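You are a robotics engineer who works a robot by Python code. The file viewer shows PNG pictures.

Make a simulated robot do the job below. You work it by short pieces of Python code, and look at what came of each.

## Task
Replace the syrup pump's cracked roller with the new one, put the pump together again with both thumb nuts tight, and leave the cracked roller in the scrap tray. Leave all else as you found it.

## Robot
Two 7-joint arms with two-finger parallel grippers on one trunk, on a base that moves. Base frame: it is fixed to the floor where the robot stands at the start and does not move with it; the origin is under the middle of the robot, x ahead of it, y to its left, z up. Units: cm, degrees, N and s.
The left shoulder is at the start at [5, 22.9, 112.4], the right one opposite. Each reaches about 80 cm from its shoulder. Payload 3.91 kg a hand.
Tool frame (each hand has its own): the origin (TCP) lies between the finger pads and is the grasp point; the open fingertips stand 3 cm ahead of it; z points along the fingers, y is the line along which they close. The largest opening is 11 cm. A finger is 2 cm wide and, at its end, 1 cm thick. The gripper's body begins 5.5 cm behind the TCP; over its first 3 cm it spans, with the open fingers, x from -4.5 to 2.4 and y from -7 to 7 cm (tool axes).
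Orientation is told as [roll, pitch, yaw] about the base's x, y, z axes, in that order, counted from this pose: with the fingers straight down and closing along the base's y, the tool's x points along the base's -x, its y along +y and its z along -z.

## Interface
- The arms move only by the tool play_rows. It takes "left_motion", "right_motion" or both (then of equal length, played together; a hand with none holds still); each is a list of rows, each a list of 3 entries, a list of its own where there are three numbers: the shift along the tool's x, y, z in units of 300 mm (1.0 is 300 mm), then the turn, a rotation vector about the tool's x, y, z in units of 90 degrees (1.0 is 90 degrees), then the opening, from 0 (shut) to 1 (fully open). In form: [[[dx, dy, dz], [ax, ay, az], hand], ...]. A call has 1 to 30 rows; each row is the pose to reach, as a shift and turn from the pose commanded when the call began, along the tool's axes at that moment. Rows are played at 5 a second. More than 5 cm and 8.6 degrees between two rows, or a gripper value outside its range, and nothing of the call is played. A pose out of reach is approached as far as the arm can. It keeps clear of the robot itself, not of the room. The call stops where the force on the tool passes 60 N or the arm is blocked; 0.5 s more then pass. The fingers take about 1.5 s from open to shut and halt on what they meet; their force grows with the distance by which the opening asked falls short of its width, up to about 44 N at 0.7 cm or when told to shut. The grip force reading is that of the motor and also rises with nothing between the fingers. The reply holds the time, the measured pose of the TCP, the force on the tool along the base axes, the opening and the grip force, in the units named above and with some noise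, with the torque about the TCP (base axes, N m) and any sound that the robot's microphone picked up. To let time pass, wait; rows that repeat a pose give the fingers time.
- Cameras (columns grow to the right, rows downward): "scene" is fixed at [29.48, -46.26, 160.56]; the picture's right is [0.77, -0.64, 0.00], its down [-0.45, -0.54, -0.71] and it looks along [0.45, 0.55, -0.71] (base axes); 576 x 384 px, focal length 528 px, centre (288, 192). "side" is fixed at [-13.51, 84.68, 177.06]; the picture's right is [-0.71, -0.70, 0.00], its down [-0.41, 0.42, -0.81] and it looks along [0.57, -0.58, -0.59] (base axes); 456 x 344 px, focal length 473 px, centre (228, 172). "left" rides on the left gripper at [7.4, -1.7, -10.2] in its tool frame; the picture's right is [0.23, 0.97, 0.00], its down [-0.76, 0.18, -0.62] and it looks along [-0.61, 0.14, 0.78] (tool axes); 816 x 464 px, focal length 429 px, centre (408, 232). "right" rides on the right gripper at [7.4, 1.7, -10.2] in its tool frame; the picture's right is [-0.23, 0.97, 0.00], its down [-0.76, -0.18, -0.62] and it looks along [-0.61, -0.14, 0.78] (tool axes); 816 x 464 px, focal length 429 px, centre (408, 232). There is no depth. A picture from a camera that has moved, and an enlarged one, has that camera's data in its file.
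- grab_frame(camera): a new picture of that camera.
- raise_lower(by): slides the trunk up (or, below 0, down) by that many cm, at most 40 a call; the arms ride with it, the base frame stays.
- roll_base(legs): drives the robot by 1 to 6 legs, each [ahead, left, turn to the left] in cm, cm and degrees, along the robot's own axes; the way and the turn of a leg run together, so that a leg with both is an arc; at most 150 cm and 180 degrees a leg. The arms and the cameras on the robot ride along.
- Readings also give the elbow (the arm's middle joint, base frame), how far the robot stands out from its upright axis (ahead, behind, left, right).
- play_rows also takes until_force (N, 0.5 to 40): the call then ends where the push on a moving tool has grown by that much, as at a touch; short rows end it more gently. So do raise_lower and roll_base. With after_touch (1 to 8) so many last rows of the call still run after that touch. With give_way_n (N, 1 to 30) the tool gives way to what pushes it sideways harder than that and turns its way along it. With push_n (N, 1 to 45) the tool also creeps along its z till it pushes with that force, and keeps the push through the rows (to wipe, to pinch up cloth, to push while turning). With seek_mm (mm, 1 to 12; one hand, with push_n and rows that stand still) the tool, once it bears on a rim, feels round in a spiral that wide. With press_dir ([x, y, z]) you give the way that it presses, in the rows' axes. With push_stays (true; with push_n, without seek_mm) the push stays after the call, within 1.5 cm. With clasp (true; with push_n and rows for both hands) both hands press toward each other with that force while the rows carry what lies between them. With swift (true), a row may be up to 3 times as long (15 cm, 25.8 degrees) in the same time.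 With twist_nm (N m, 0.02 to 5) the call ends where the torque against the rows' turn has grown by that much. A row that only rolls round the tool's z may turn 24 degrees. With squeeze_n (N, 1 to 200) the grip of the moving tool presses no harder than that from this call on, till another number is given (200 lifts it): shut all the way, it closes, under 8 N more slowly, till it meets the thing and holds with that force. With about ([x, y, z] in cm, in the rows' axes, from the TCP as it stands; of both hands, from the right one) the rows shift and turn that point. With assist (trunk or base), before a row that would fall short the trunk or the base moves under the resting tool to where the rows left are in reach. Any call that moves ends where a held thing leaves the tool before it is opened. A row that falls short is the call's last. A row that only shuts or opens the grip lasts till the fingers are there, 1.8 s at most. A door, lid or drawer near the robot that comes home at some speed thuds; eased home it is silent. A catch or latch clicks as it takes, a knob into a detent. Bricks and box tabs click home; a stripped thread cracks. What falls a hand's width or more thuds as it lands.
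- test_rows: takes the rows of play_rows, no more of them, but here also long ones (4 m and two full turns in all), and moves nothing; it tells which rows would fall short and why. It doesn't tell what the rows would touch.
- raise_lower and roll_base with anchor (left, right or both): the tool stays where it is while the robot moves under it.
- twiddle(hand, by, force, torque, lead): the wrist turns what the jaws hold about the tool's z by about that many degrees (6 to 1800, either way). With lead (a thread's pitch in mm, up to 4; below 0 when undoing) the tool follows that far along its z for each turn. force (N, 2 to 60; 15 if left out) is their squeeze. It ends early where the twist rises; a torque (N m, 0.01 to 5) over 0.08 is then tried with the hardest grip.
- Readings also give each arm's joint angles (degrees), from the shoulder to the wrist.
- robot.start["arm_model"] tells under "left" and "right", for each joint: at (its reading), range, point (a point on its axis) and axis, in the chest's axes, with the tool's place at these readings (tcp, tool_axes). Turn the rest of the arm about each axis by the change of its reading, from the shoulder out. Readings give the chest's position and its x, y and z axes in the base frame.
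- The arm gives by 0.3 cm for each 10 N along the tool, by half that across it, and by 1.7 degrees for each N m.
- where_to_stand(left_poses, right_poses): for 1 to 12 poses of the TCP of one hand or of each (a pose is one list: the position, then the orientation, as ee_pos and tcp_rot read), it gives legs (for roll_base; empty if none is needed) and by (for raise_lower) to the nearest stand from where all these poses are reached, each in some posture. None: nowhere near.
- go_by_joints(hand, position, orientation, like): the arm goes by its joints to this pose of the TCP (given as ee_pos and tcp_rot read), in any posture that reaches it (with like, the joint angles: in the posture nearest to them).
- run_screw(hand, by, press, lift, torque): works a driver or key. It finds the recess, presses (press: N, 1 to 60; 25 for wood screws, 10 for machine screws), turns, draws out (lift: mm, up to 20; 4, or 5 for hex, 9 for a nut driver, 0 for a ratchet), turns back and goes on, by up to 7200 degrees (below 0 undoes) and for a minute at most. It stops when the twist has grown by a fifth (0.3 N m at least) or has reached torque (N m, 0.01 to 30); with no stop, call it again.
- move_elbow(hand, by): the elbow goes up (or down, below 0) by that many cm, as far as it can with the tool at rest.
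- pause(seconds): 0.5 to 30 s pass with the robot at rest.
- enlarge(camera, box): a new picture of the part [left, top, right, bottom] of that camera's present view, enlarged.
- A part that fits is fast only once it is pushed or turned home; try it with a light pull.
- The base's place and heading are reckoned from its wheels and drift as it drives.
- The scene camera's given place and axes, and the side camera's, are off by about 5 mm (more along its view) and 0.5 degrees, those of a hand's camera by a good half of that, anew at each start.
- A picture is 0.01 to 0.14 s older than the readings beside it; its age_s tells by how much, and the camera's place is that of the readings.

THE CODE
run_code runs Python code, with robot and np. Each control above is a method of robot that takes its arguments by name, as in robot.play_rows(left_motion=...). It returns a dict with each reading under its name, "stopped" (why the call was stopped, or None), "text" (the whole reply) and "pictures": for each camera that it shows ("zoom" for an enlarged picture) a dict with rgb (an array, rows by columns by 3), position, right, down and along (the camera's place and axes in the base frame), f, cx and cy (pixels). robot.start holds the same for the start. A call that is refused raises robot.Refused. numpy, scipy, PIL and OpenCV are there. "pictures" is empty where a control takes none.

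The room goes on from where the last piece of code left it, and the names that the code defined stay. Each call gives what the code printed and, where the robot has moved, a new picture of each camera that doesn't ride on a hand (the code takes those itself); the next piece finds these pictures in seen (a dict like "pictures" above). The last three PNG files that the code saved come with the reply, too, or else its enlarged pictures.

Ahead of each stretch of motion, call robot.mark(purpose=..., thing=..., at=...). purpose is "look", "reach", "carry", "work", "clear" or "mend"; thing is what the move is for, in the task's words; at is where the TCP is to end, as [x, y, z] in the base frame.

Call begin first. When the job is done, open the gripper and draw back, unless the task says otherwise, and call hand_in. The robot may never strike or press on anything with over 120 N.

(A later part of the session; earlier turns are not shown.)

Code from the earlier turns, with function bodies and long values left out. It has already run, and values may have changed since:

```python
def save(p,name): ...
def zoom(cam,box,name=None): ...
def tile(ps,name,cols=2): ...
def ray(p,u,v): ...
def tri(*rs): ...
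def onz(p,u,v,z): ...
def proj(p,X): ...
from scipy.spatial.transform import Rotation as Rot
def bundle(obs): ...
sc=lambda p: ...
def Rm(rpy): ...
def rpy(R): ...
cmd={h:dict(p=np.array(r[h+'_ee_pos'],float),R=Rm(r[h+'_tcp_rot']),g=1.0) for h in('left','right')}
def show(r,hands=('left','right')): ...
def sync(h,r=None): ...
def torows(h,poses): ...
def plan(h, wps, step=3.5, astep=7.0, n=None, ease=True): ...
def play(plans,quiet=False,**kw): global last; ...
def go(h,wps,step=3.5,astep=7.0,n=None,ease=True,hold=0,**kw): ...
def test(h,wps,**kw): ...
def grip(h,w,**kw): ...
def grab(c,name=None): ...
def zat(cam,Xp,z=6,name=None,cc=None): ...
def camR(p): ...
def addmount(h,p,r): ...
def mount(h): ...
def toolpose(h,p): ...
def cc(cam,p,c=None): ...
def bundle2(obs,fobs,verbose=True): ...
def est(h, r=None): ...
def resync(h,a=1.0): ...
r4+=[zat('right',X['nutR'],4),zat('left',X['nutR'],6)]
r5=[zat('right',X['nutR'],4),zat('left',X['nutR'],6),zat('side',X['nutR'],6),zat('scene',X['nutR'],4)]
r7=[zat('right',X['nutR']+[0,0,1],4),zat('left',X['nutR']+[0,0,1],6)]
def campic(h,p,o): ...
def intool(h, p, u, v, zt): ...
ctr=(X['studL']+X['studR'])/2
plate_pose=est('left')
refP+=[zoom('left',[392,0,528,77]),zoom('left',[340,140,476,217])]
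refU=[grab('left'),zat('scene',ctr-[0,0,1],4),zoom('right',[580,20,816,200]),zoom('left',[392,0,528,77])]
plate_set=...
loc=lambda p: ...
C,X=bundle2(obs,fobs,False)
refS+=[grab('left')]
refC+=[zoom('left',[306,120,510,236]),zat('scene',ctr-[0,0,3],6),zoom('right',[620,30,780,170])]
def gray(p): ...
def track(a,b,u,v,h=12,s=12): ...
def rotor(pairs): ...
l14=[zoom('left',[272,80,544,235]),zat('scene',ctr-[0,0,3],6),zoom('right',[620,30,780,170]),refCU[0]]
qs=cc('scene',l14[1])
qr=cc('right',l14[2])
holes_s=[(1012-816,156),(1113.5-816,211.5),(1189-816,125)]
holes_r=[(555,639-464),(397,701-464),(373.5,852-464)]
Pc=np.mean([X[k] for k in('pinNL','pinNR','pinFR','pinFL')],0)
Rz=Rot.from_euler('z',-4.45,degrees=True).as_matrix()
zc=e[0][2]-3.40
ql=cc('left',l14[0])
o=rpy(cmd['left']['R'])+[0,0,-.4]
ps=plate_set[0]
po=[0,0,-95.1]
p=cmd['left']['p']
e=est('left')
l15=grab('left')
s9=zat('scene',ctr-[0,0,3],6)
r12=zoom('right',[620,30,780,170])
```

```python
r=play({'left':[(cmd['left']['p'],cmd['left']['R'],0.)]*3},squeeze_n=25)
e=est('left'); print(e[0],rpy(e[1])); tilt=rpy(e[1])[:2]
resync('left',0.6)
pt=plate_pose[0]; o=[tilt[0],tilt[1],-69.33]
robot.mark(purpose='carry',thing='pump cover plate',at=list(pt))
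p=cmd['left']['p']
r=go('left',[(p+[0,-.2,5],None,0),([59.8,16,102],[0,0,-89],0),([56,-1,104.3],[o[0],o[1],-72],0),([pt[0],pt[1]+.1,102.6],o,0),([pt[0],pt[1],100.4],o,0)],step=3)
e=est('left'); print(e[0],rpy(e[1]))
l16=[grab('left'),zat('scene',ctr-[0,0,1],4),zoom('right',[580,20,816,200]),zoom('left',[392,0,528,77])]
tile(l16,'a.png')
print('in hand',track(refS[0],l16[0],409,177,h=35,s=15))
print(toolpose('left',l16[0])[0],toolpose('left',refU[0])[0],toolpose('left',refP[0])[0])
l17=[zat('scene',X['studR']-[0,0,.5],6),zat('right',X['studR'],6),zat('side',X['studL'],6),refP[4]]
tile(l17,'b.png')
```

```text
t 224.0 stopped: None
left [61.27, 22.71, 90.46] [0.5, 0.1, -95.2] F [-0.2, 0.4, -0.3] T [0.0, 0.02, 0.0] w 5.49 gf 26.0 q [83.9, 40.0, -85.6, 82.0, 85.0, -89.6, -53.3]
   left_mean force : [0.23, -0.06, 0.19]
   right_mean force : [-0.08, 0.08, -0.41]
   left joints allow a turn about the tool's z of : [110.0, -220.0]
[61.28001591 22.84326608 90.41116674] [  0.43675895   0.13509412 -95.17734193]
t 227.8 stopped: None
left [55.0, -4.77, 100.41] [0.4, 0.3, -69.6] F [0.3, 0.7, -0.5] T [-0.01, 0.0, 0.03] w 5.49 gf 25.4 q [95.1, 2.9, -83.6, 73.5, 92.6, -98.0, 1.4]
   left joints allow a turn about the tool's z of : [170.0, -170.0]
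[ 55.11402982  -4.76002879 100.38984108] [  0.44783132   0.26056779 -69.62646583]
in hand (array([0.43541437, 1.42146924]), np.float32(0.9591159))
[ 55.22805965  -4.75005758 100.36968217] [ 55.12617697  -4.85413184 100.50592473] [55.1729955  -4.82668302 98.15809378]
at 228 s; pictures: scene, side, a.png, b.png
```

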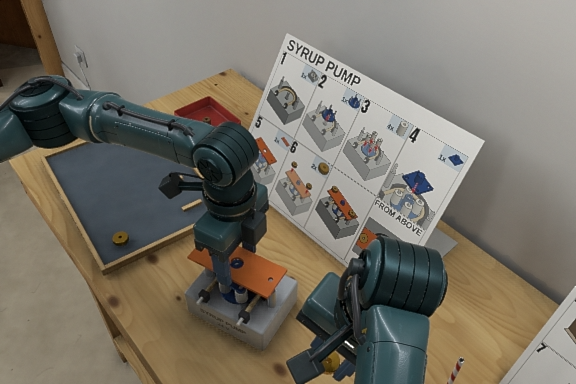

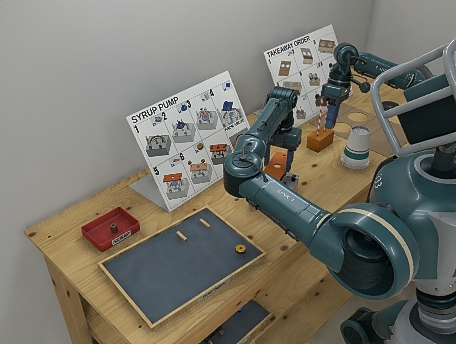

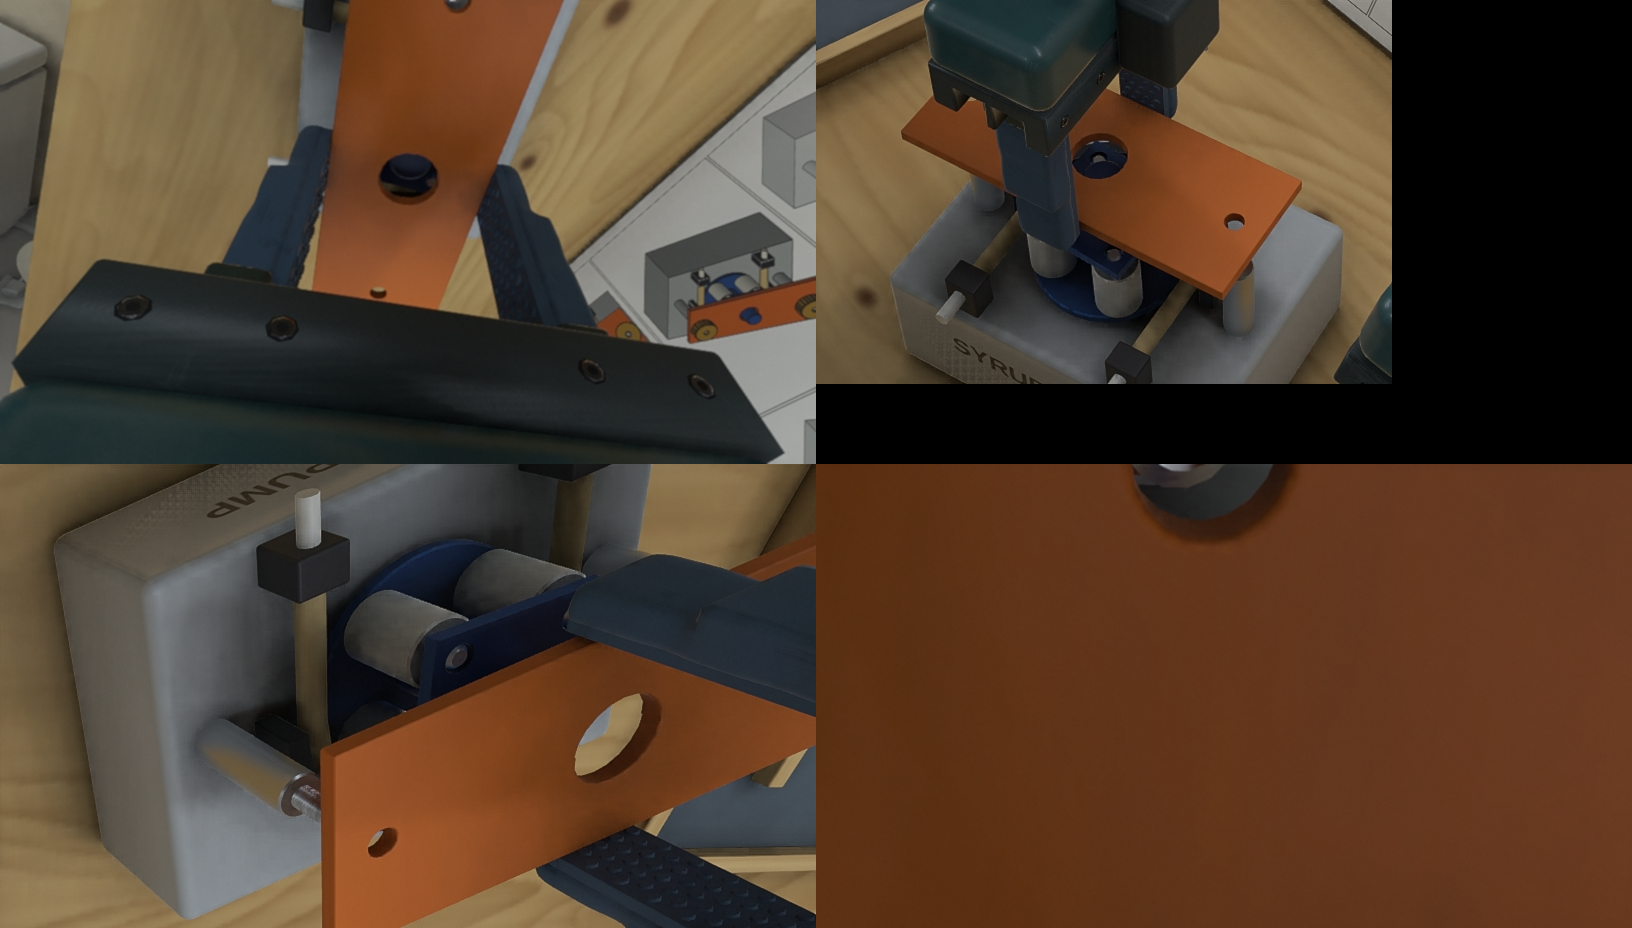

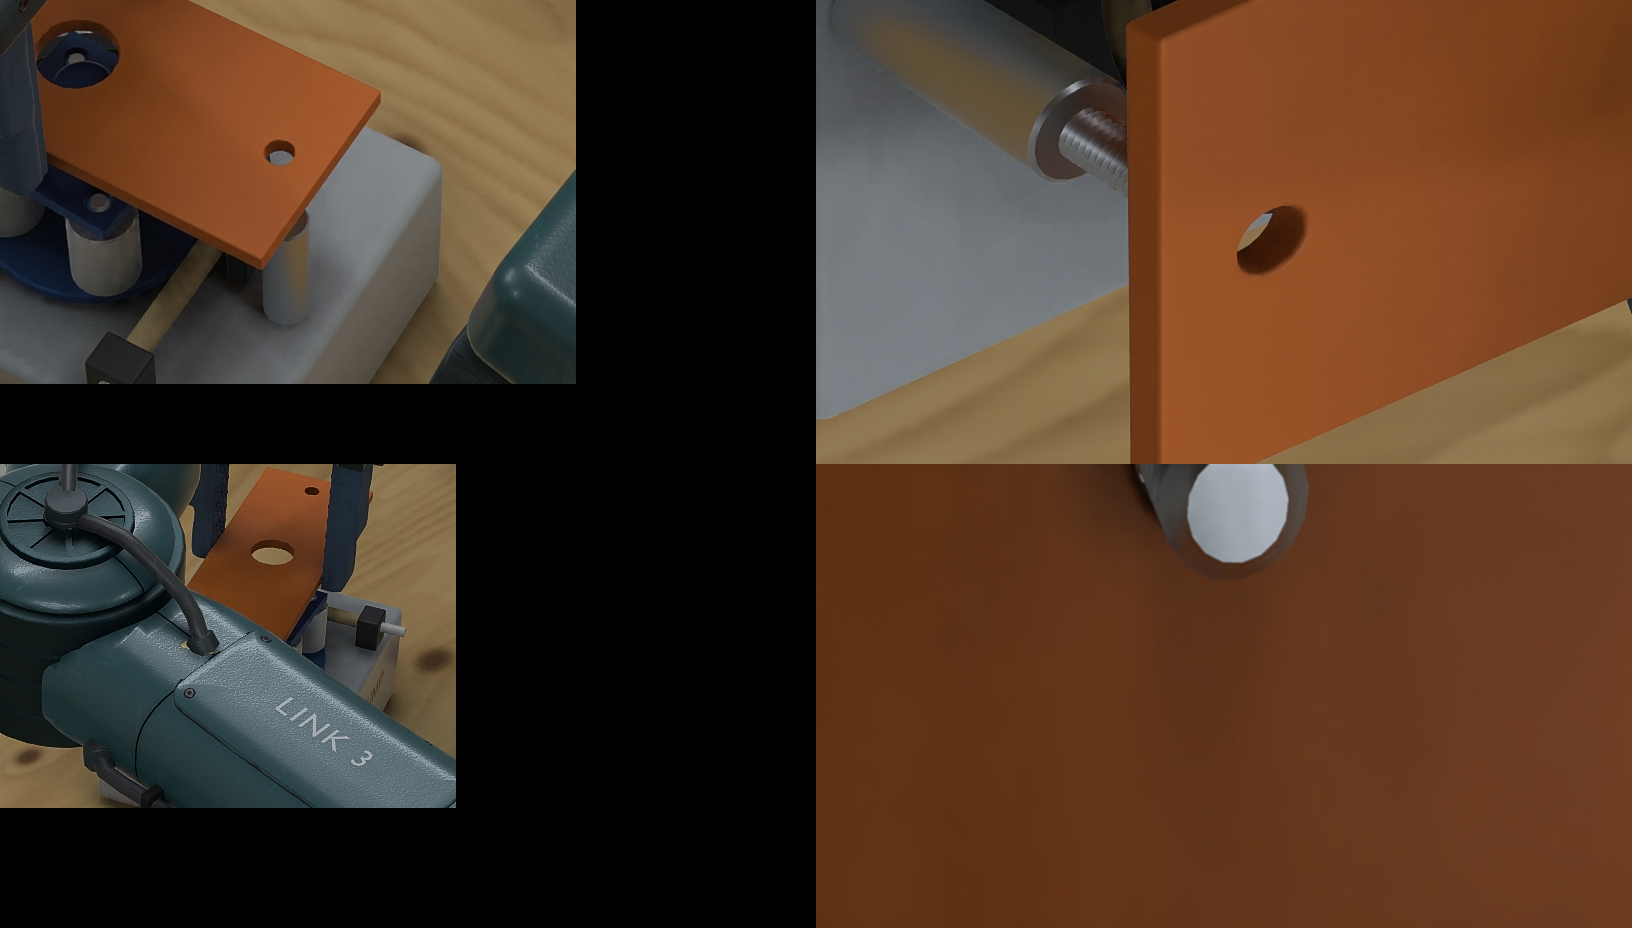

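```python
h=tri(ray(cc('scene',l17[0]),279.5,152.5),ray(cc('right',l17[1]),1272-816,240),ray(cc('side',l17[2]),312,491-464)); print(h,h[0]-X['studR'])
h2=tri(ray(cc('scene',l17[0]),77,54),ray(cc('right',l16[2]),618,738-464),ray(cc('side',l17[2]),272.5,552.5-464)); print(h2,h2[0]-(X['studR']+X['studL'])/2)
print('left hole',2*h2[0]-h[0]-X['studL'])
q=cc('scene',l16[1]); a=onz(q,902-816,131,h[0][2]); b=onz(q,1224-816,294,h[0][2]); v=a-b; print(np.degrees(np.arctan2(-v[0],v[1])),np.linalg.norm(v))
q=cc('scene',refP[2]); a=onz(q,96,624-464,95.86); b=onz(q,411,780-464,95.86); v=a-b; print(np.degrees(np.arctan2(-v[0],v[1])),np.linalg.norm(v))
```

```text
(array([ 57.08, -10.2 ,  98.23]), [0.0, 0.01, 0.01]) [-0.0982021   0.0438887   1.04725595]
(array([55.06, -4.76, 98.23]), [0.01, 0.02, 0.01]) [-0.06708919  0.06638467  1.05100711]
left hole [-0.03597629  0.08888064  1.05475826]
19.97263452624838 14.023426827990368
20.82687663308574 13.866019616313832
at 228 s; pictures: none, as the robot has not moved
```

```python
p=cmd['left']['p']; o=rpy(cmd['left']['R'])+[0,0,.35]
r=go('left',[(p+[.06,-.07,-.4],o,0)],n=2,ease=False)
e=est('left'); print(e[0],rpy(e[1]))
l18=[zat('scene',X['studR']-[0,0,.5],6),zat('right',X['studR'],6),zat('side',X['studL'],6),zoom('right',[580,20,816,200])]
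def tr(cam,a,b,u,v,h,s=35):
    d,m=track(a,b,u,v,h=h,s=s); print(cam,d.round(1),round(float(m),2))
    q=dict(cc(cam,a)); q['cx']=b['cx']; q['cy']=b['cy']
    return ray(q,u+d[0],v+d[1])
h=tri(tr('scene',l17[0],l18[0],279.5,152.5,20),tr('right',l17[1],l18[1],456,240,45,60)); print(h,h[0]-X['studR'])
h2=tri(tr('scene',l17[0],l18[0],77,54,38,15),tr('right',l16[2],l18[3],618,274,50),tr('side',l17[2],l18[2],272.5,88.5,25)); print(h2,h2[0]-(X['studR']+X['studL'])/2)
tile(l18,'a.png')
```

```text
t 228.5 stopped: None
left [55.13, -4.81, 100.06] [0.5, 0.2, -69.2] F [0.6, 1.1, -0.1] T [-0.01, -0.01, 0.02] w 5.49 gf 26.0 q [94.7, 2.9, -83.8, 73.6, 92.3, -97.7, 1.9]
   left joints allow a turn about the tool's z of : [170.0, -170.0]
[ 55.18139591  -4.79718628 100.01334412] [  0.47129729   0.21586927 -69.17369961]
scene [3.3 8.2] 0.97
right [-33.2  -9.2] 0.95
(array([ 57.17, -10.21,  97.81]), [0.0, 0.0]) [-0.0082021   0.0338887   0.62725595]
scene [ 3.2 10. ] 0.69
right [-16.3  -4.2] 0.72
side [-0.2  5.3] 0.87
(array([55.09, -4.82, 97.87]), [0.01, 0.02, 0.01]) [-0.03708919  0.00638467  0.69100711]
at 229 s; pictures: scene, side, a.png
```

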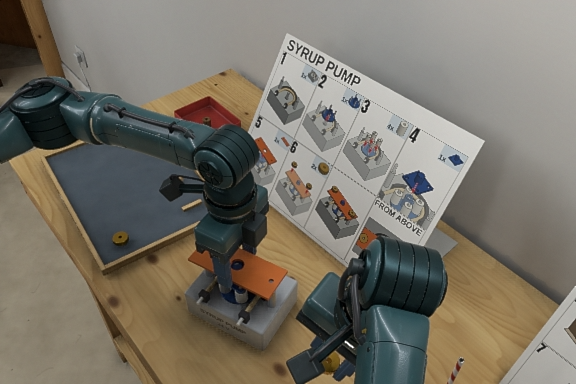

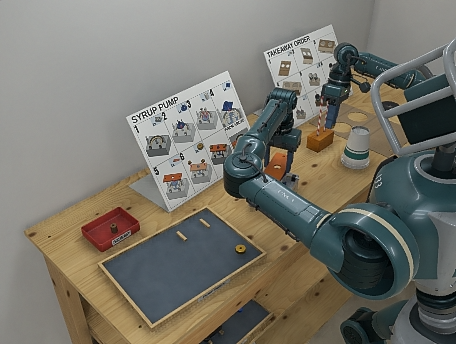

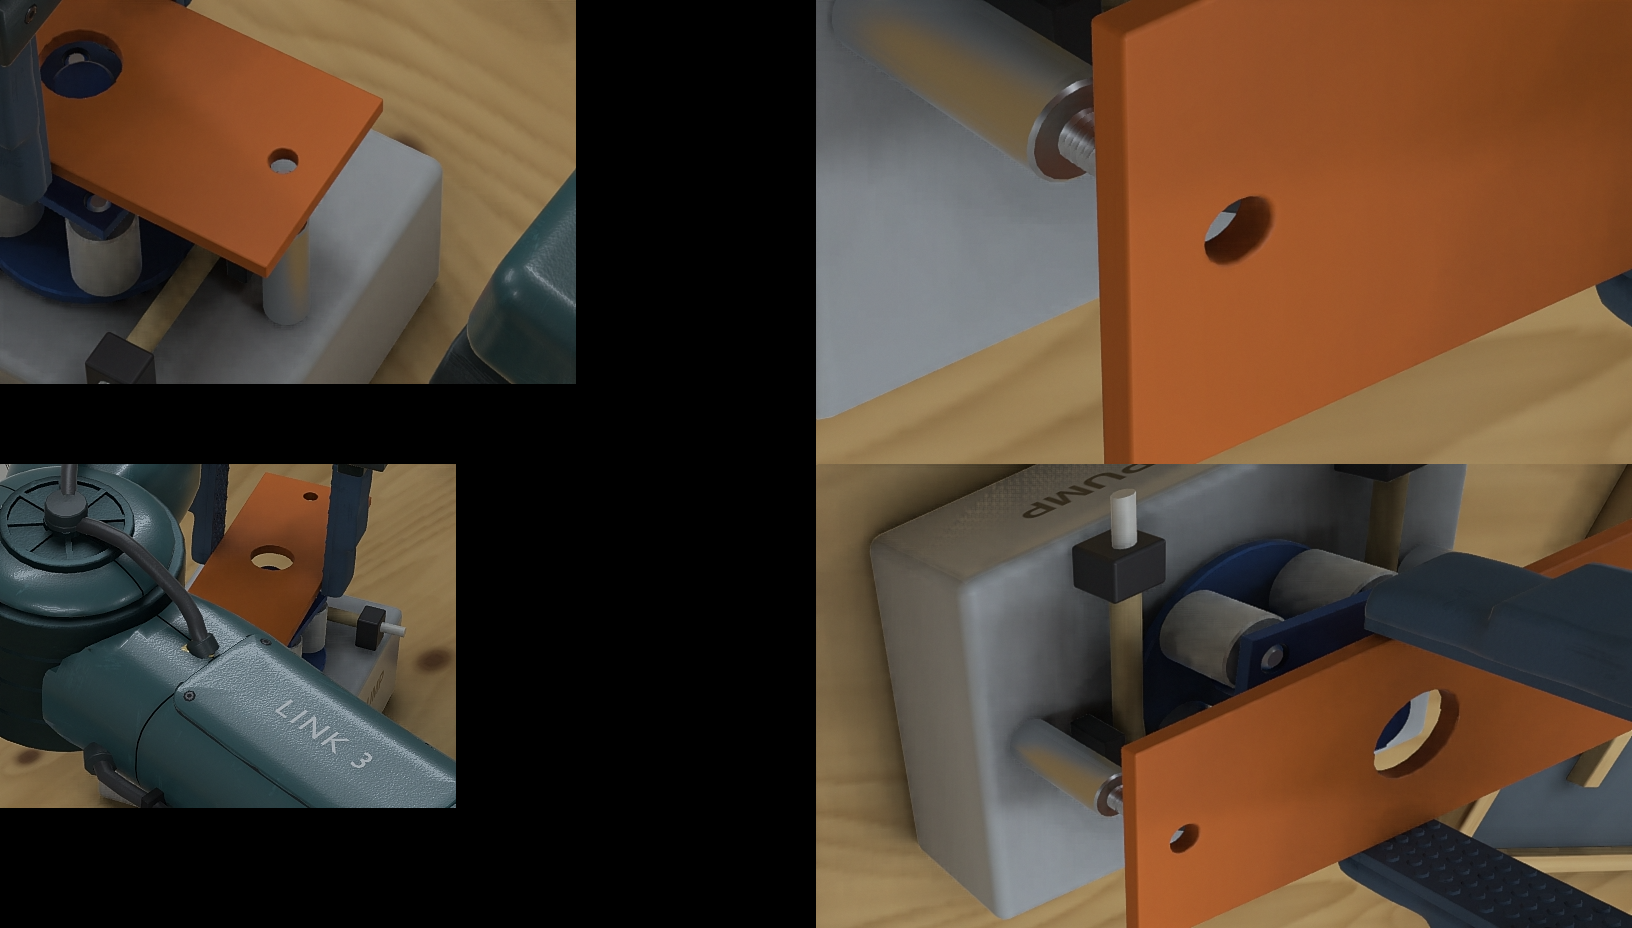

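```python
p=cmd['left']['p']
r=go('left',[(p+[.02,-.02,-2.4],None,0)],n=14,ease=False,until_force=5)
e=est('left'); print(e[0],rpy(e[1]))
l19=[grab('left'),zat('scene',ctr-[0,0,2],4),zoom('right',[580,20,816,200]),refP[3]]
tile(l19,'a.png'); print(track(refP[3],l19[2],262,255,h=20,s=20),track(refP[2],l19[1],100,160,h=14,s=14))
```

```text
t 232.0 stopped: stopped in row 14 (left hand): the force on the tool changed by as much as was asked; the commanded pose now lies on the row's line, as far along as the tool got
left [55.14, -4.93, 98.03] [0.5, 0.1, -69.2] F [-0.2, -0.5, 0.1] T [-0.09, -0.02, -0.01] w 5.49 gf 25.7 q [92.7, 3.1, -84.7, 74.1, 90.7, -96.2, 1.9]
   left joints allow a turn about the tool's z of : [170.0, -170.0]
   stopped in row 14 (left hand) : the force on the tool changed by as much as was asked; the commanded pose now lies on the row's line, as far along as the tool got
[55.20290221 -4.88888093 98.10390183] [  0.45994571   0.11918019 -69.21628445]
(array([-0.01013549,  2.93354134]), np.float32(0.9915678)) (array([-3.2904225 , -4.12118834]), np.float32(0.99511147))
at 232 s; pictures: scene, side, a.png
```

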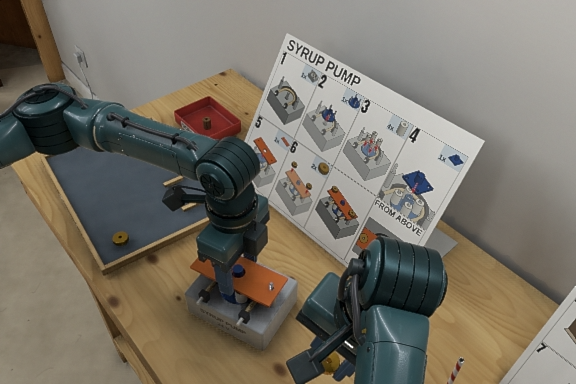

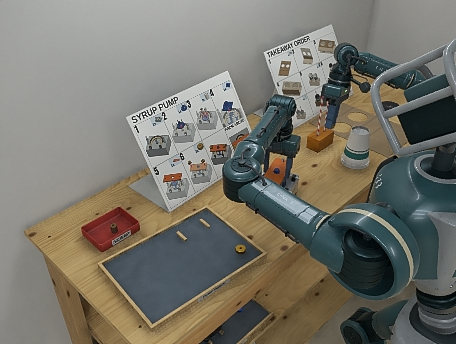

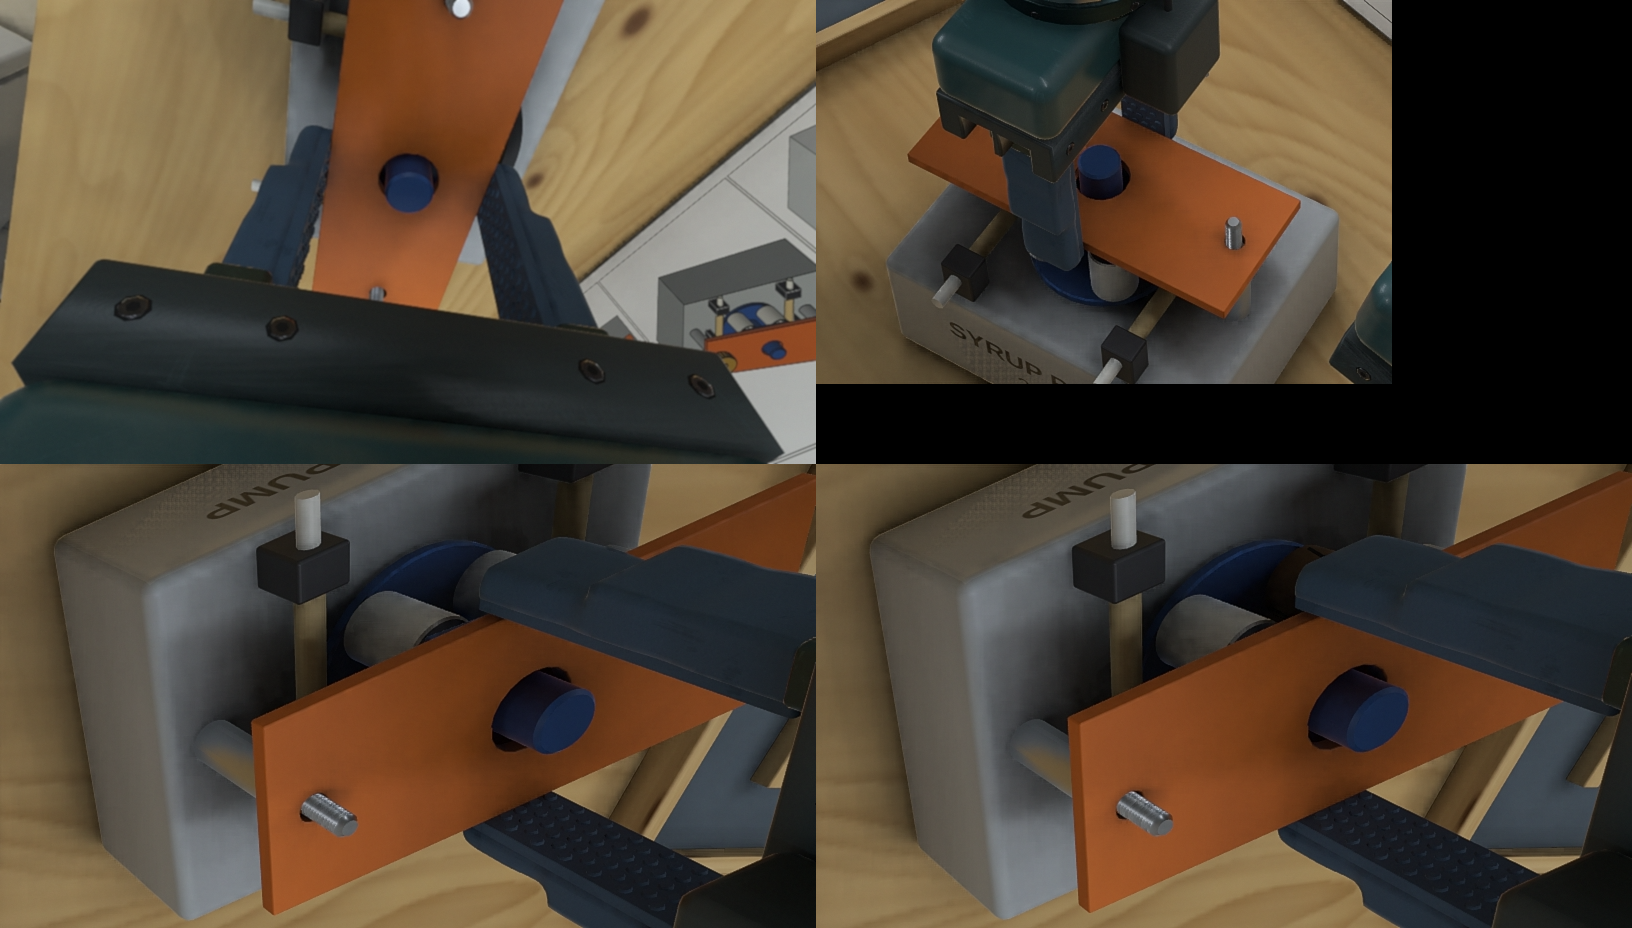

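```python
resync('left')
robot.mark(purpose='clear',thing='pump cover plate',at=[55.2,-4.9,102.5])
r=grip('left',6.7)
resync('right',0.5)
sR=X['studR']; oR=[-0.1,0.3,24]
robot.mark(purpose='carry',thing='right thumb nut',at=[sR[0],sR[1],99.85])
p=cmd['left']['p']; nm=np.array([46.42,19.58,90.03])
pl=plan('left',[(p+[0,.1,4],None,6.7),([52,5,103.5],[0,0,-42],5.5),([47,18,97],[0,0,-4],4.2),([nm[0],nm[1],92.6],[0,0,0],4.2)],n=17); pl+=[pl[-1]]*3
c=cmd['right']; pr=[(c['p'],c['R'],0.)]*7+plan('right',[([56.6,-12.5,105],[2,0,23],0),([sR[0],sR[1]-.1,103.2],oR,0),([sR[0],sR[1],101.5],oR,0)],n=13)
r=play({'left':pl,'right':pr})
e=est('right'); print(e[0],rpy(e[1]))
r13=[zoom('right',[300,85,504,201]),zat('side',sR+[0,0,1],6),zat('scene',sR,6),zoom('left',[306,90,510,206])]
tile(r13,'a.png'); print(toolpose('right',r13[0])[0],toolpose('right',r7[0])[0])
```

```text
t 232.5 stopped: None
left [55.15, -4.92, 98.02] [0.5, 0.1, -69.2] F [-0.2, 0.2, 0.3] T [0.0, 0.02, 0.03] w 6.7 gf 0.0 q [92.7, 3.2, -84.7, 74.1, 90.7, -96.2, 1.9]
   left_mean force : [-0.44, -0.2, 0.13]
   right_mean force : [0.19, -0.07, -0.35]
   left joints allow a turn about the tool's z of : [170.0, -170.0]
t 236.9 stopped: None
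left [46.39, 19.61, 92.57] [0.1, 0.0, 0.1] F [0.2, -0.8, 0.1] T [0.02, 0.0, 0.0] w 4.39 gf 0.0 q [85.3, 52.8, -85.9, 119.9, 87.8, -91.8, 67.0]
right [57.12, -10.26, 101.57] [0.1, 0.0, 24.1] F [0.1, -0.4, -0.9] T [0.0, 0.01, 0.0] w 2.59 gf 16.8 q [94.8, 26.7, -81.8, 86.8, -86.2, 100.5, -143.3]
   left joints allow a turn about the tool's z of : [240.0, -100.0]
   right joints allow a turn about the tool's z of : [310.0, -20.0]
[ 57.14009625 -10.21884054 101.56742253] [ 6.45711473e-02 -7.42263977e-03  2.40876456e+01]
[ 57.16019251 -10.17768108 101.56484505] [ 57.27255207 -10.1507481  103.13336624]
at 237 s; pictures: scene, side, a.png
```

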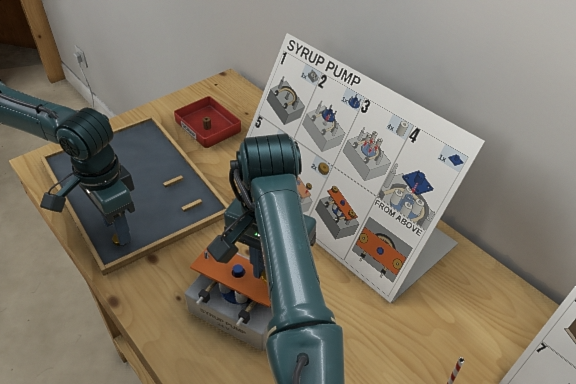

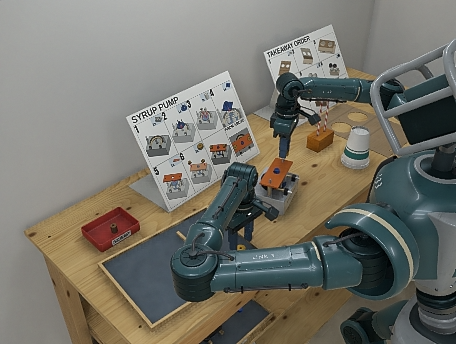

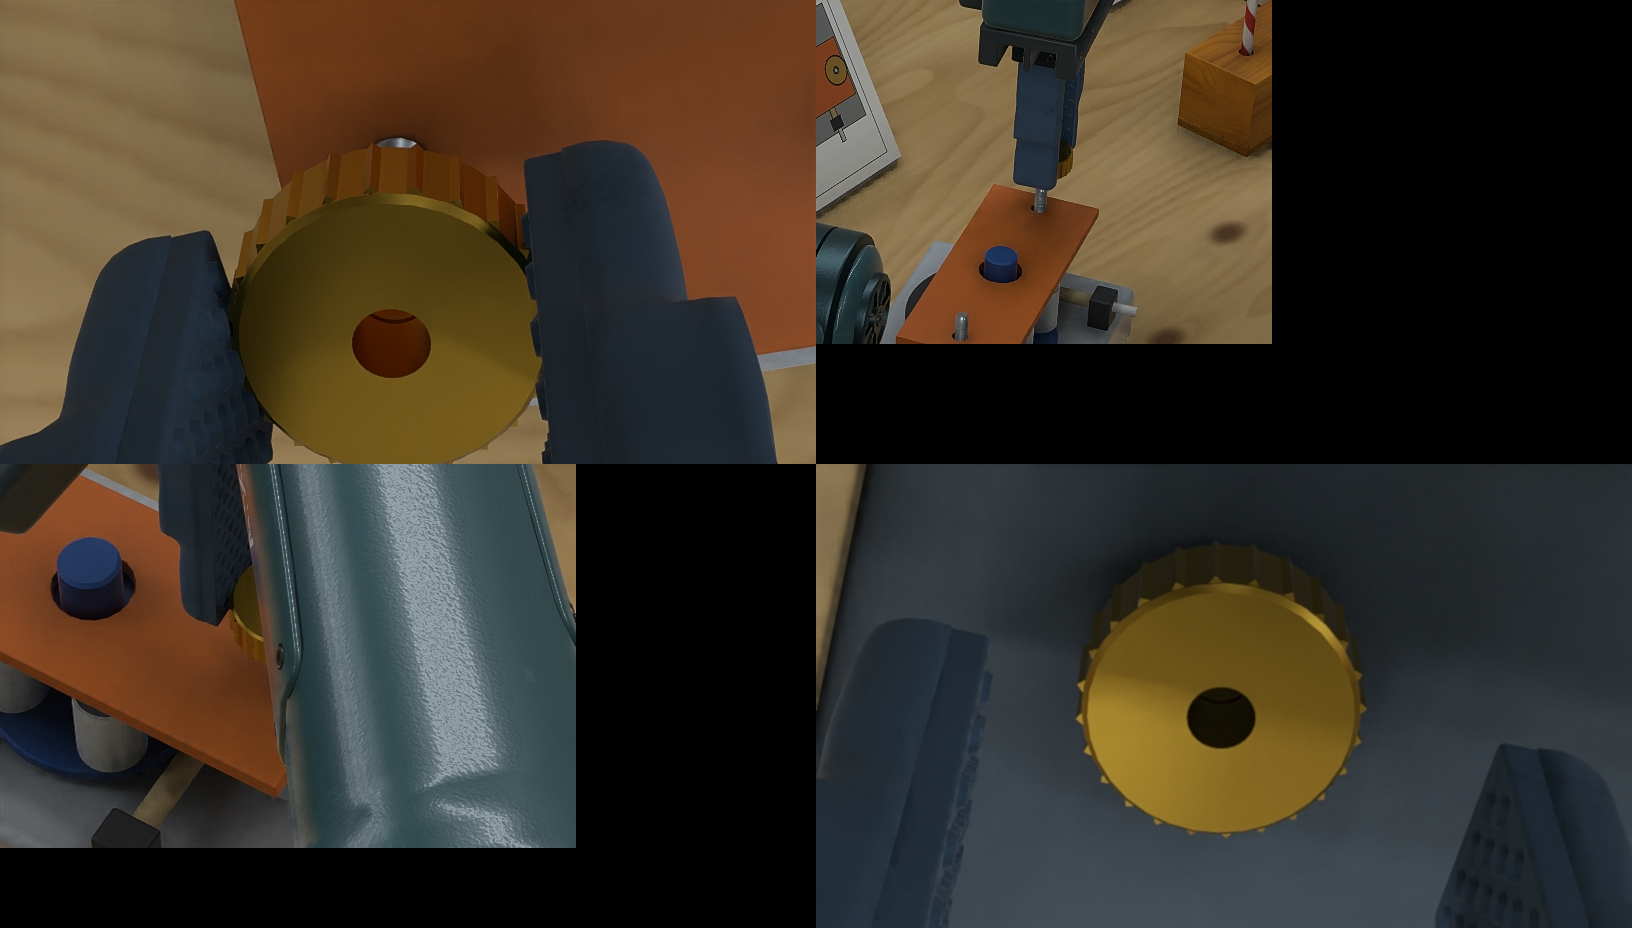

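```python
for p_,u,v in((r13[0],397,137.5),(r7[0],389,96),(r7[0],389,129)):
    tp,Rt=toolpose('right',p_); w=onz(cc('right',p_),u,v,95.86); print(w,Rt.T@(w-tp))
nt=intool('right',r13[0],391.5,343.5,2.15); print('nut',nt)
tp,Rt=toolpose('right',r13[0]); print('nut bottom',tp+Rt@(nt+[0,0,1.4]))
q=cc('right',r13[0]); 
for zt in(1.9,2.0,2.1,2.2): print(zt,np.linalg.norm(intool('right',r13[0],352,343,zt)-intool('right',r13[0],431,343,zt)),np.linalg.norm(intool('right',r13[0],391,193,zt)-intool('right',r13[0],391.5,343.5,zt)))
print('ref',np.linalg.norm(intool('right',r4[0],335.5,189,1.9)-intool('right',r4[0],415.5,189,1.9)),np.linalg.norm(intool('right',r4[0],375,37,1.9)-intool('right',r4[0],375.5,189.5,1.9)), toolpose('right',r4[0])[0])
```

```text
[ 56.89 -10.23  95.86] [0.26951019 0.05955199 5.70480641]
[ 56.96 -10.23  95.86] [0.26275247 0.07683017 7.27536146]
[ 57.32 -10.15  95.86] [-0.09562656 -0.01010854  7.27288538]
nut [0.008 0.007 2.15 ]
nut bottom [ 57.15013646 -10.17252944  98.01484712]
1.9 0.6527066722502536 1.3441324339513574
2.0 0.6578024019414948 1.3543190170709412
2.1 0.6631297007373445 1.3647479620794456
2.2 0.6682252614201292 1.3761471578286968
ref 0.6599795451375747 1.3582021204518862 [ 57.23457989 -10.27565151  99.17201514]
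at 237 s; pictures: none, as the robot has not moved
```

```python
p=cmd['right']['p']; o=rpy(cmd['right']['R'])+[-.1,.15,0]
r=go('right',[(p+[.08,0,-.5],o,0),(p+[.08,0,-2.2],o,0)],n=14,ease=False,until_force=4)
e=est('right'); print(e[0],rpy(e[1]))
r14=[zoom('right',[300,115,504,231]),zat('side',sR+[0,0,1],6),zat('scene',sR,6),r5[0]]
tile(r14,'a.png')
```

```text
t 240.0 stopped: stopped in row 13 (right hand): the force on the tool changed by as much as was asked; the commanded pose now lies on the row's line, as far along as the tool got
right [57.22, -10.18, 99.85] [-0.1, 0.4, 24.2] F [-0.1, -0.3, 0.5] T [-0.05, -0.02, -0.01] w 2.54 gf 21.4 q [93.2, 26.8, -82.6, 87.1, -87.4, 99.3, -143.4]
   right joints allow a turn about the tool's z of : [310.0, -20.0]
   stopped in row 13 (right hand) : the force on the tool changed by as much as was asked; the commanded pose now lies on the row's line, as far along as the tool got
[ 57.2308656  -10.25826403  99.8095375 ] [-0.12180283  0.43218691 24.19373696]
at 240 s; pictures: scene, side, a.png
```

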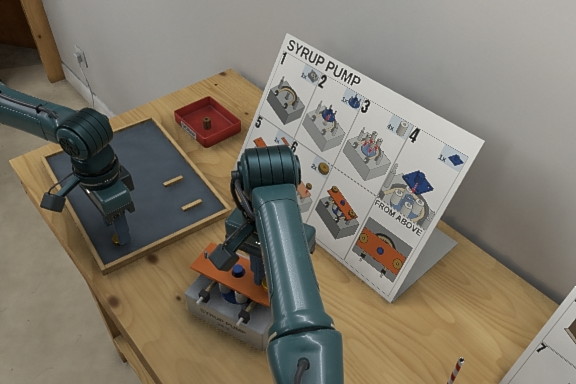

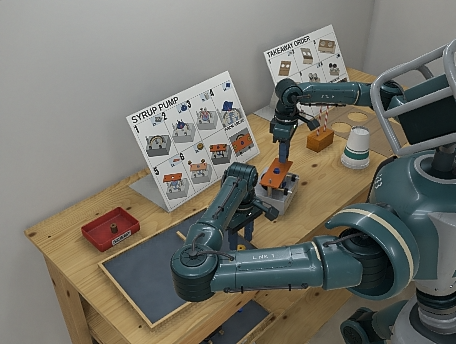

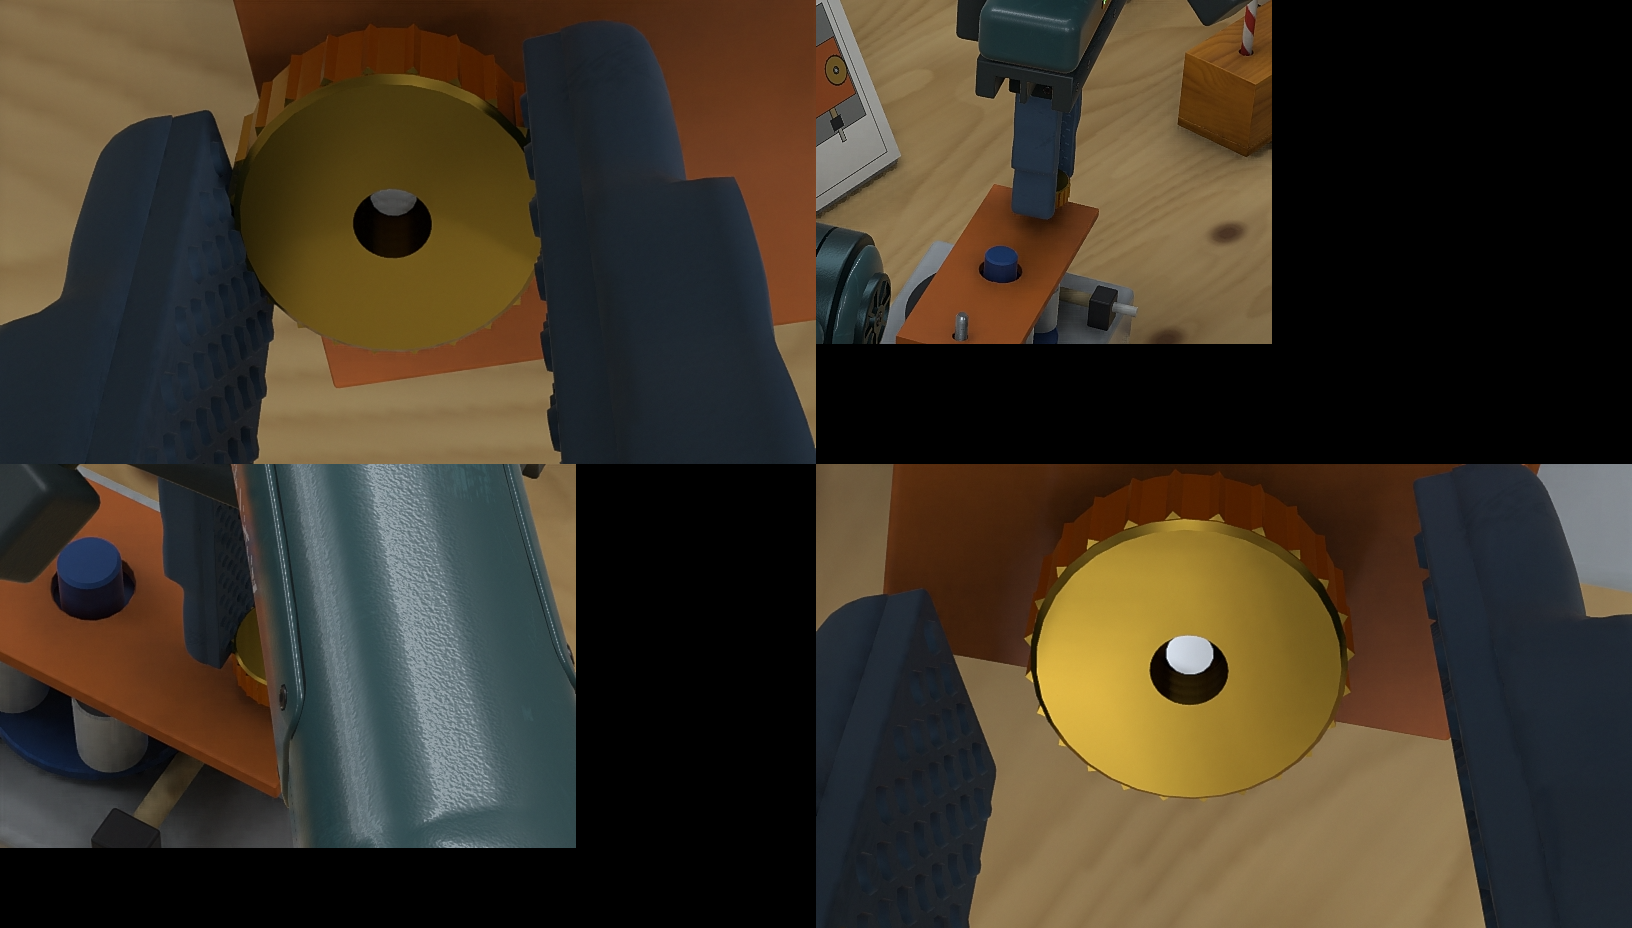

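```python
robot.mark(purpose='work',thing='right thumb nut',at=[57.2,-10.25,99.4])
r=robot.twiddle(hand='right',by=1800,force=15,torque=0.5,lead=1.0); last=r; show(r,['right'])
e=est('right'); print(e[0],rpy(e[1]))
r15=[zoom('right',[300,115,504,231]),zat('side',sR+[0,0,1],6),zat('scene',sR,4),r4[0]]
tile(r15,'a.png')
```

```text
t 305.7 stopped: the twist at the wrist rose to the torque asked for
right [57.12, -10.27, 99.46] [0.0, -0.1, 163.2] F [0.2, 0.8, -0.2] T [-0.01, 0.0, 0.01] w 4.03 gf 0.2 q [87.6, 26.2, -76.1, 87.6, -92.6, 102.8, 77.5]
   left_mean force : [-0.06, -0.37, 0.04]
   right_mean force : [-0.09, 0.33, 0.24]
   fingers rolled : 1480.0
   strokes : 11
[ 57.13023655 -10.29006302  99.44596628] [ 1.86507951e-02 -1.63925969e-01  1.63256513e+02]
at 306 s; pictures: scene, side, a.png
```

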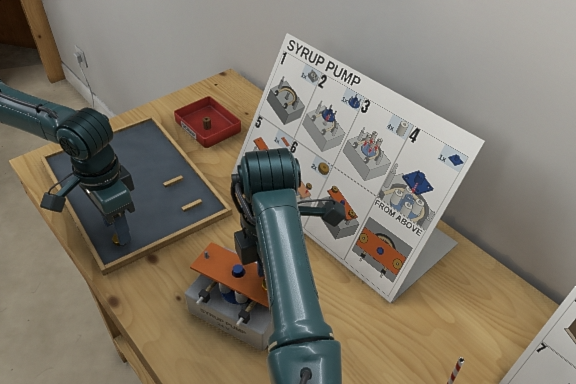

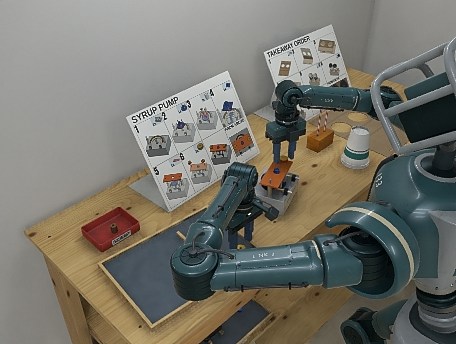

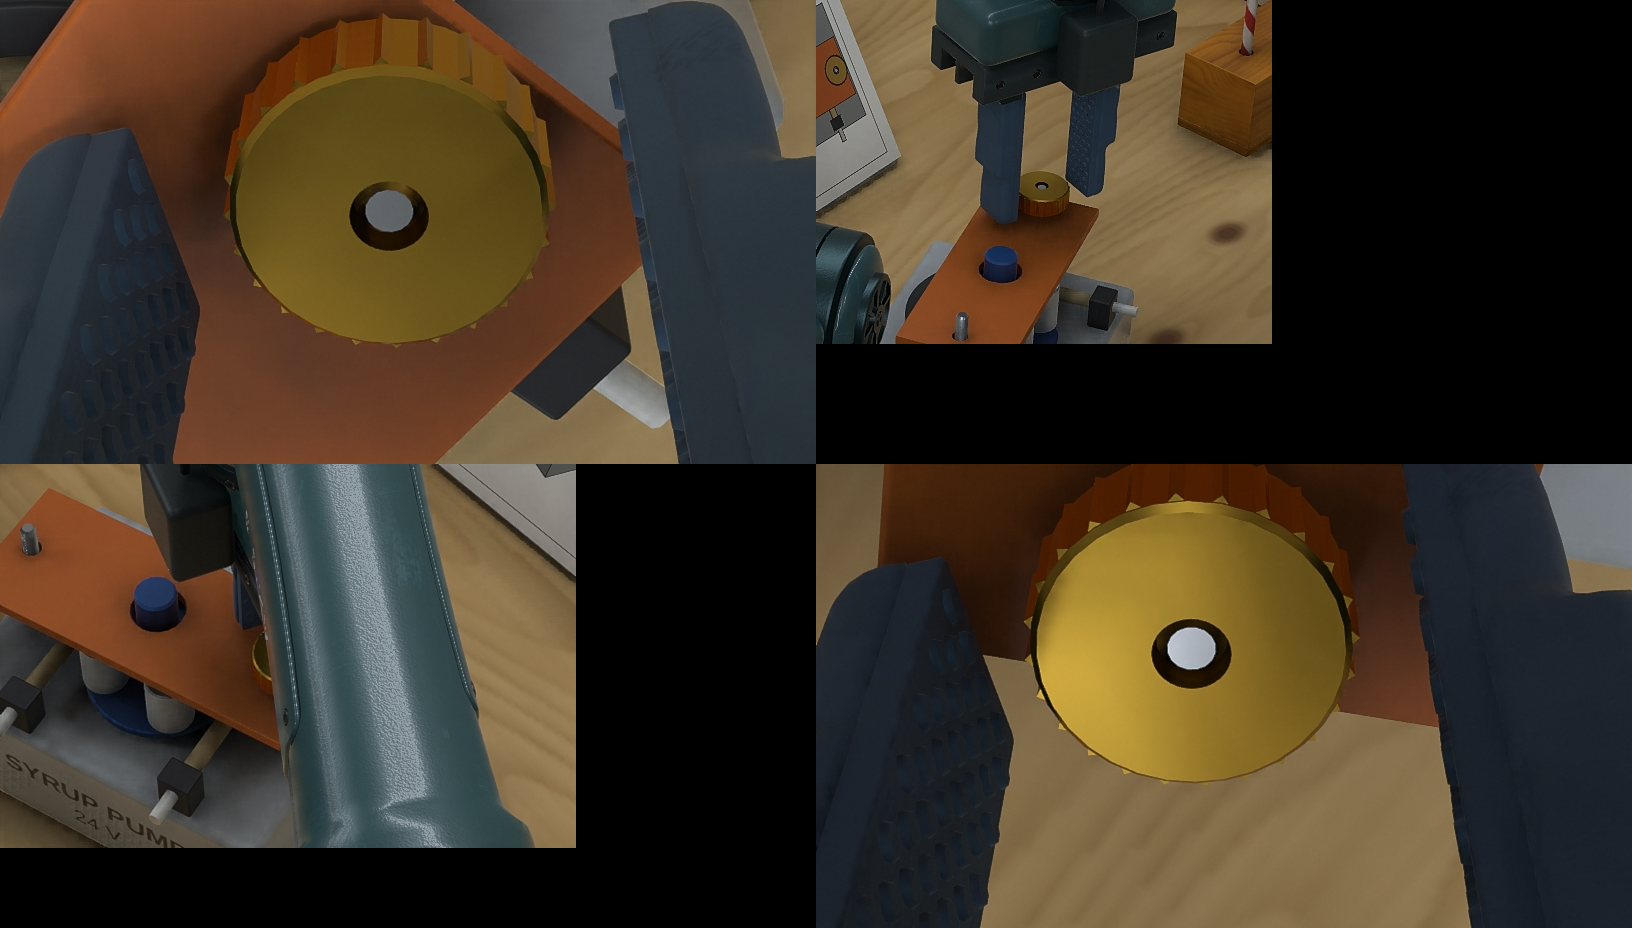

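```python
nmv=onz(cc('left',r13[3]),405,253.5,88.35); print(nmv,toolpose('left',r13[3])[0])
resync('right'); cmd['right']['g']=4.03/11; resync('left',0.7)
robot.mark(purpose='reach',thing='left thumb nut',at=[nmv[0],nmv[1],90.2])
p=cmd['right']['p']
pr=plan('right',[(p+[0,-.1,3.5],None,None),([55.5,-16,106.5],None,None),([52,-27,108],None,None)],n=10)
pl=plan('left',[([nmv[0],nmv[1],90.2],[0,0,0],3.8)],n=5); pl=[(cmd['left']['p'],cmd['left']['R'],cmd['left']['g'])]*5+pl
r=play({'left':pl,'right':pr})
l20=[zoom('left',[306,120,510,236])]
r=play({'left':[(cmd['left']['p'],cmd['left']['R'],0.)]*3},squeeze_n=20)
e=est('left'); print(e[0],rpy(e[1])); nl_pose=e
l20+=[zoom('left',[306,120,510,236]),zat('scene',nmv,6),zat('scene',ctr-[0,0,2],5)]
tile(l20,'a.png')
```

```text
[46.4  19.44 88.35] [46.41737578 19.4570548  92.57228368]
t 308.1 stopped: None
left [46.22, 19.52, 90.13] [0.1, 0.1, 0.1] F [0.2, -0.6, 0.2] T [0.0, -0.01, 0.01] w 3.79 gf 0.2 q [82.4, 52.6, -88.1, 119.5, 84.0, -88.7, 66.9]
right [52.0, -26.97, 108.09] [0.0, -0.1, 163.3] F [-0.9, 0.5, 0.0] T [0.02, -0.04, 0.02] w 4.03 gf 0.0 q [106.1, 54.4, -84.9, 100.1, -77.1, 106.0, 64.6]
   left joints allow a turn about the tool's z of : [240.0, -100.0]
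   right joints allow a turn about the tool's z of : [110.0, -230.0]
t 309.7 stopped: None
left [46.27, 19.52, 90.12] [0.1, 0.1, 0.1] F [-1.0, -0.5, 0.8] T [-0.02, 0.04, 0.01] w 2.58 gf 16.6 q [82.4, 52.6, -88.0, 119.4, 84.0, -88.7, 66.9]
   left_mean force : [-0.04, 0.1, -0.15]
   right_mean force : [-0.05, 0.02, -0.13]
   left joints allow a turn about the tool's z of : [240.0, -100.0]
[46.34673811 19.51201694 90.13344626] [0.04432927 0.07118574 0.10505734]
at 310 s; pictures: scene, side, a.png
```

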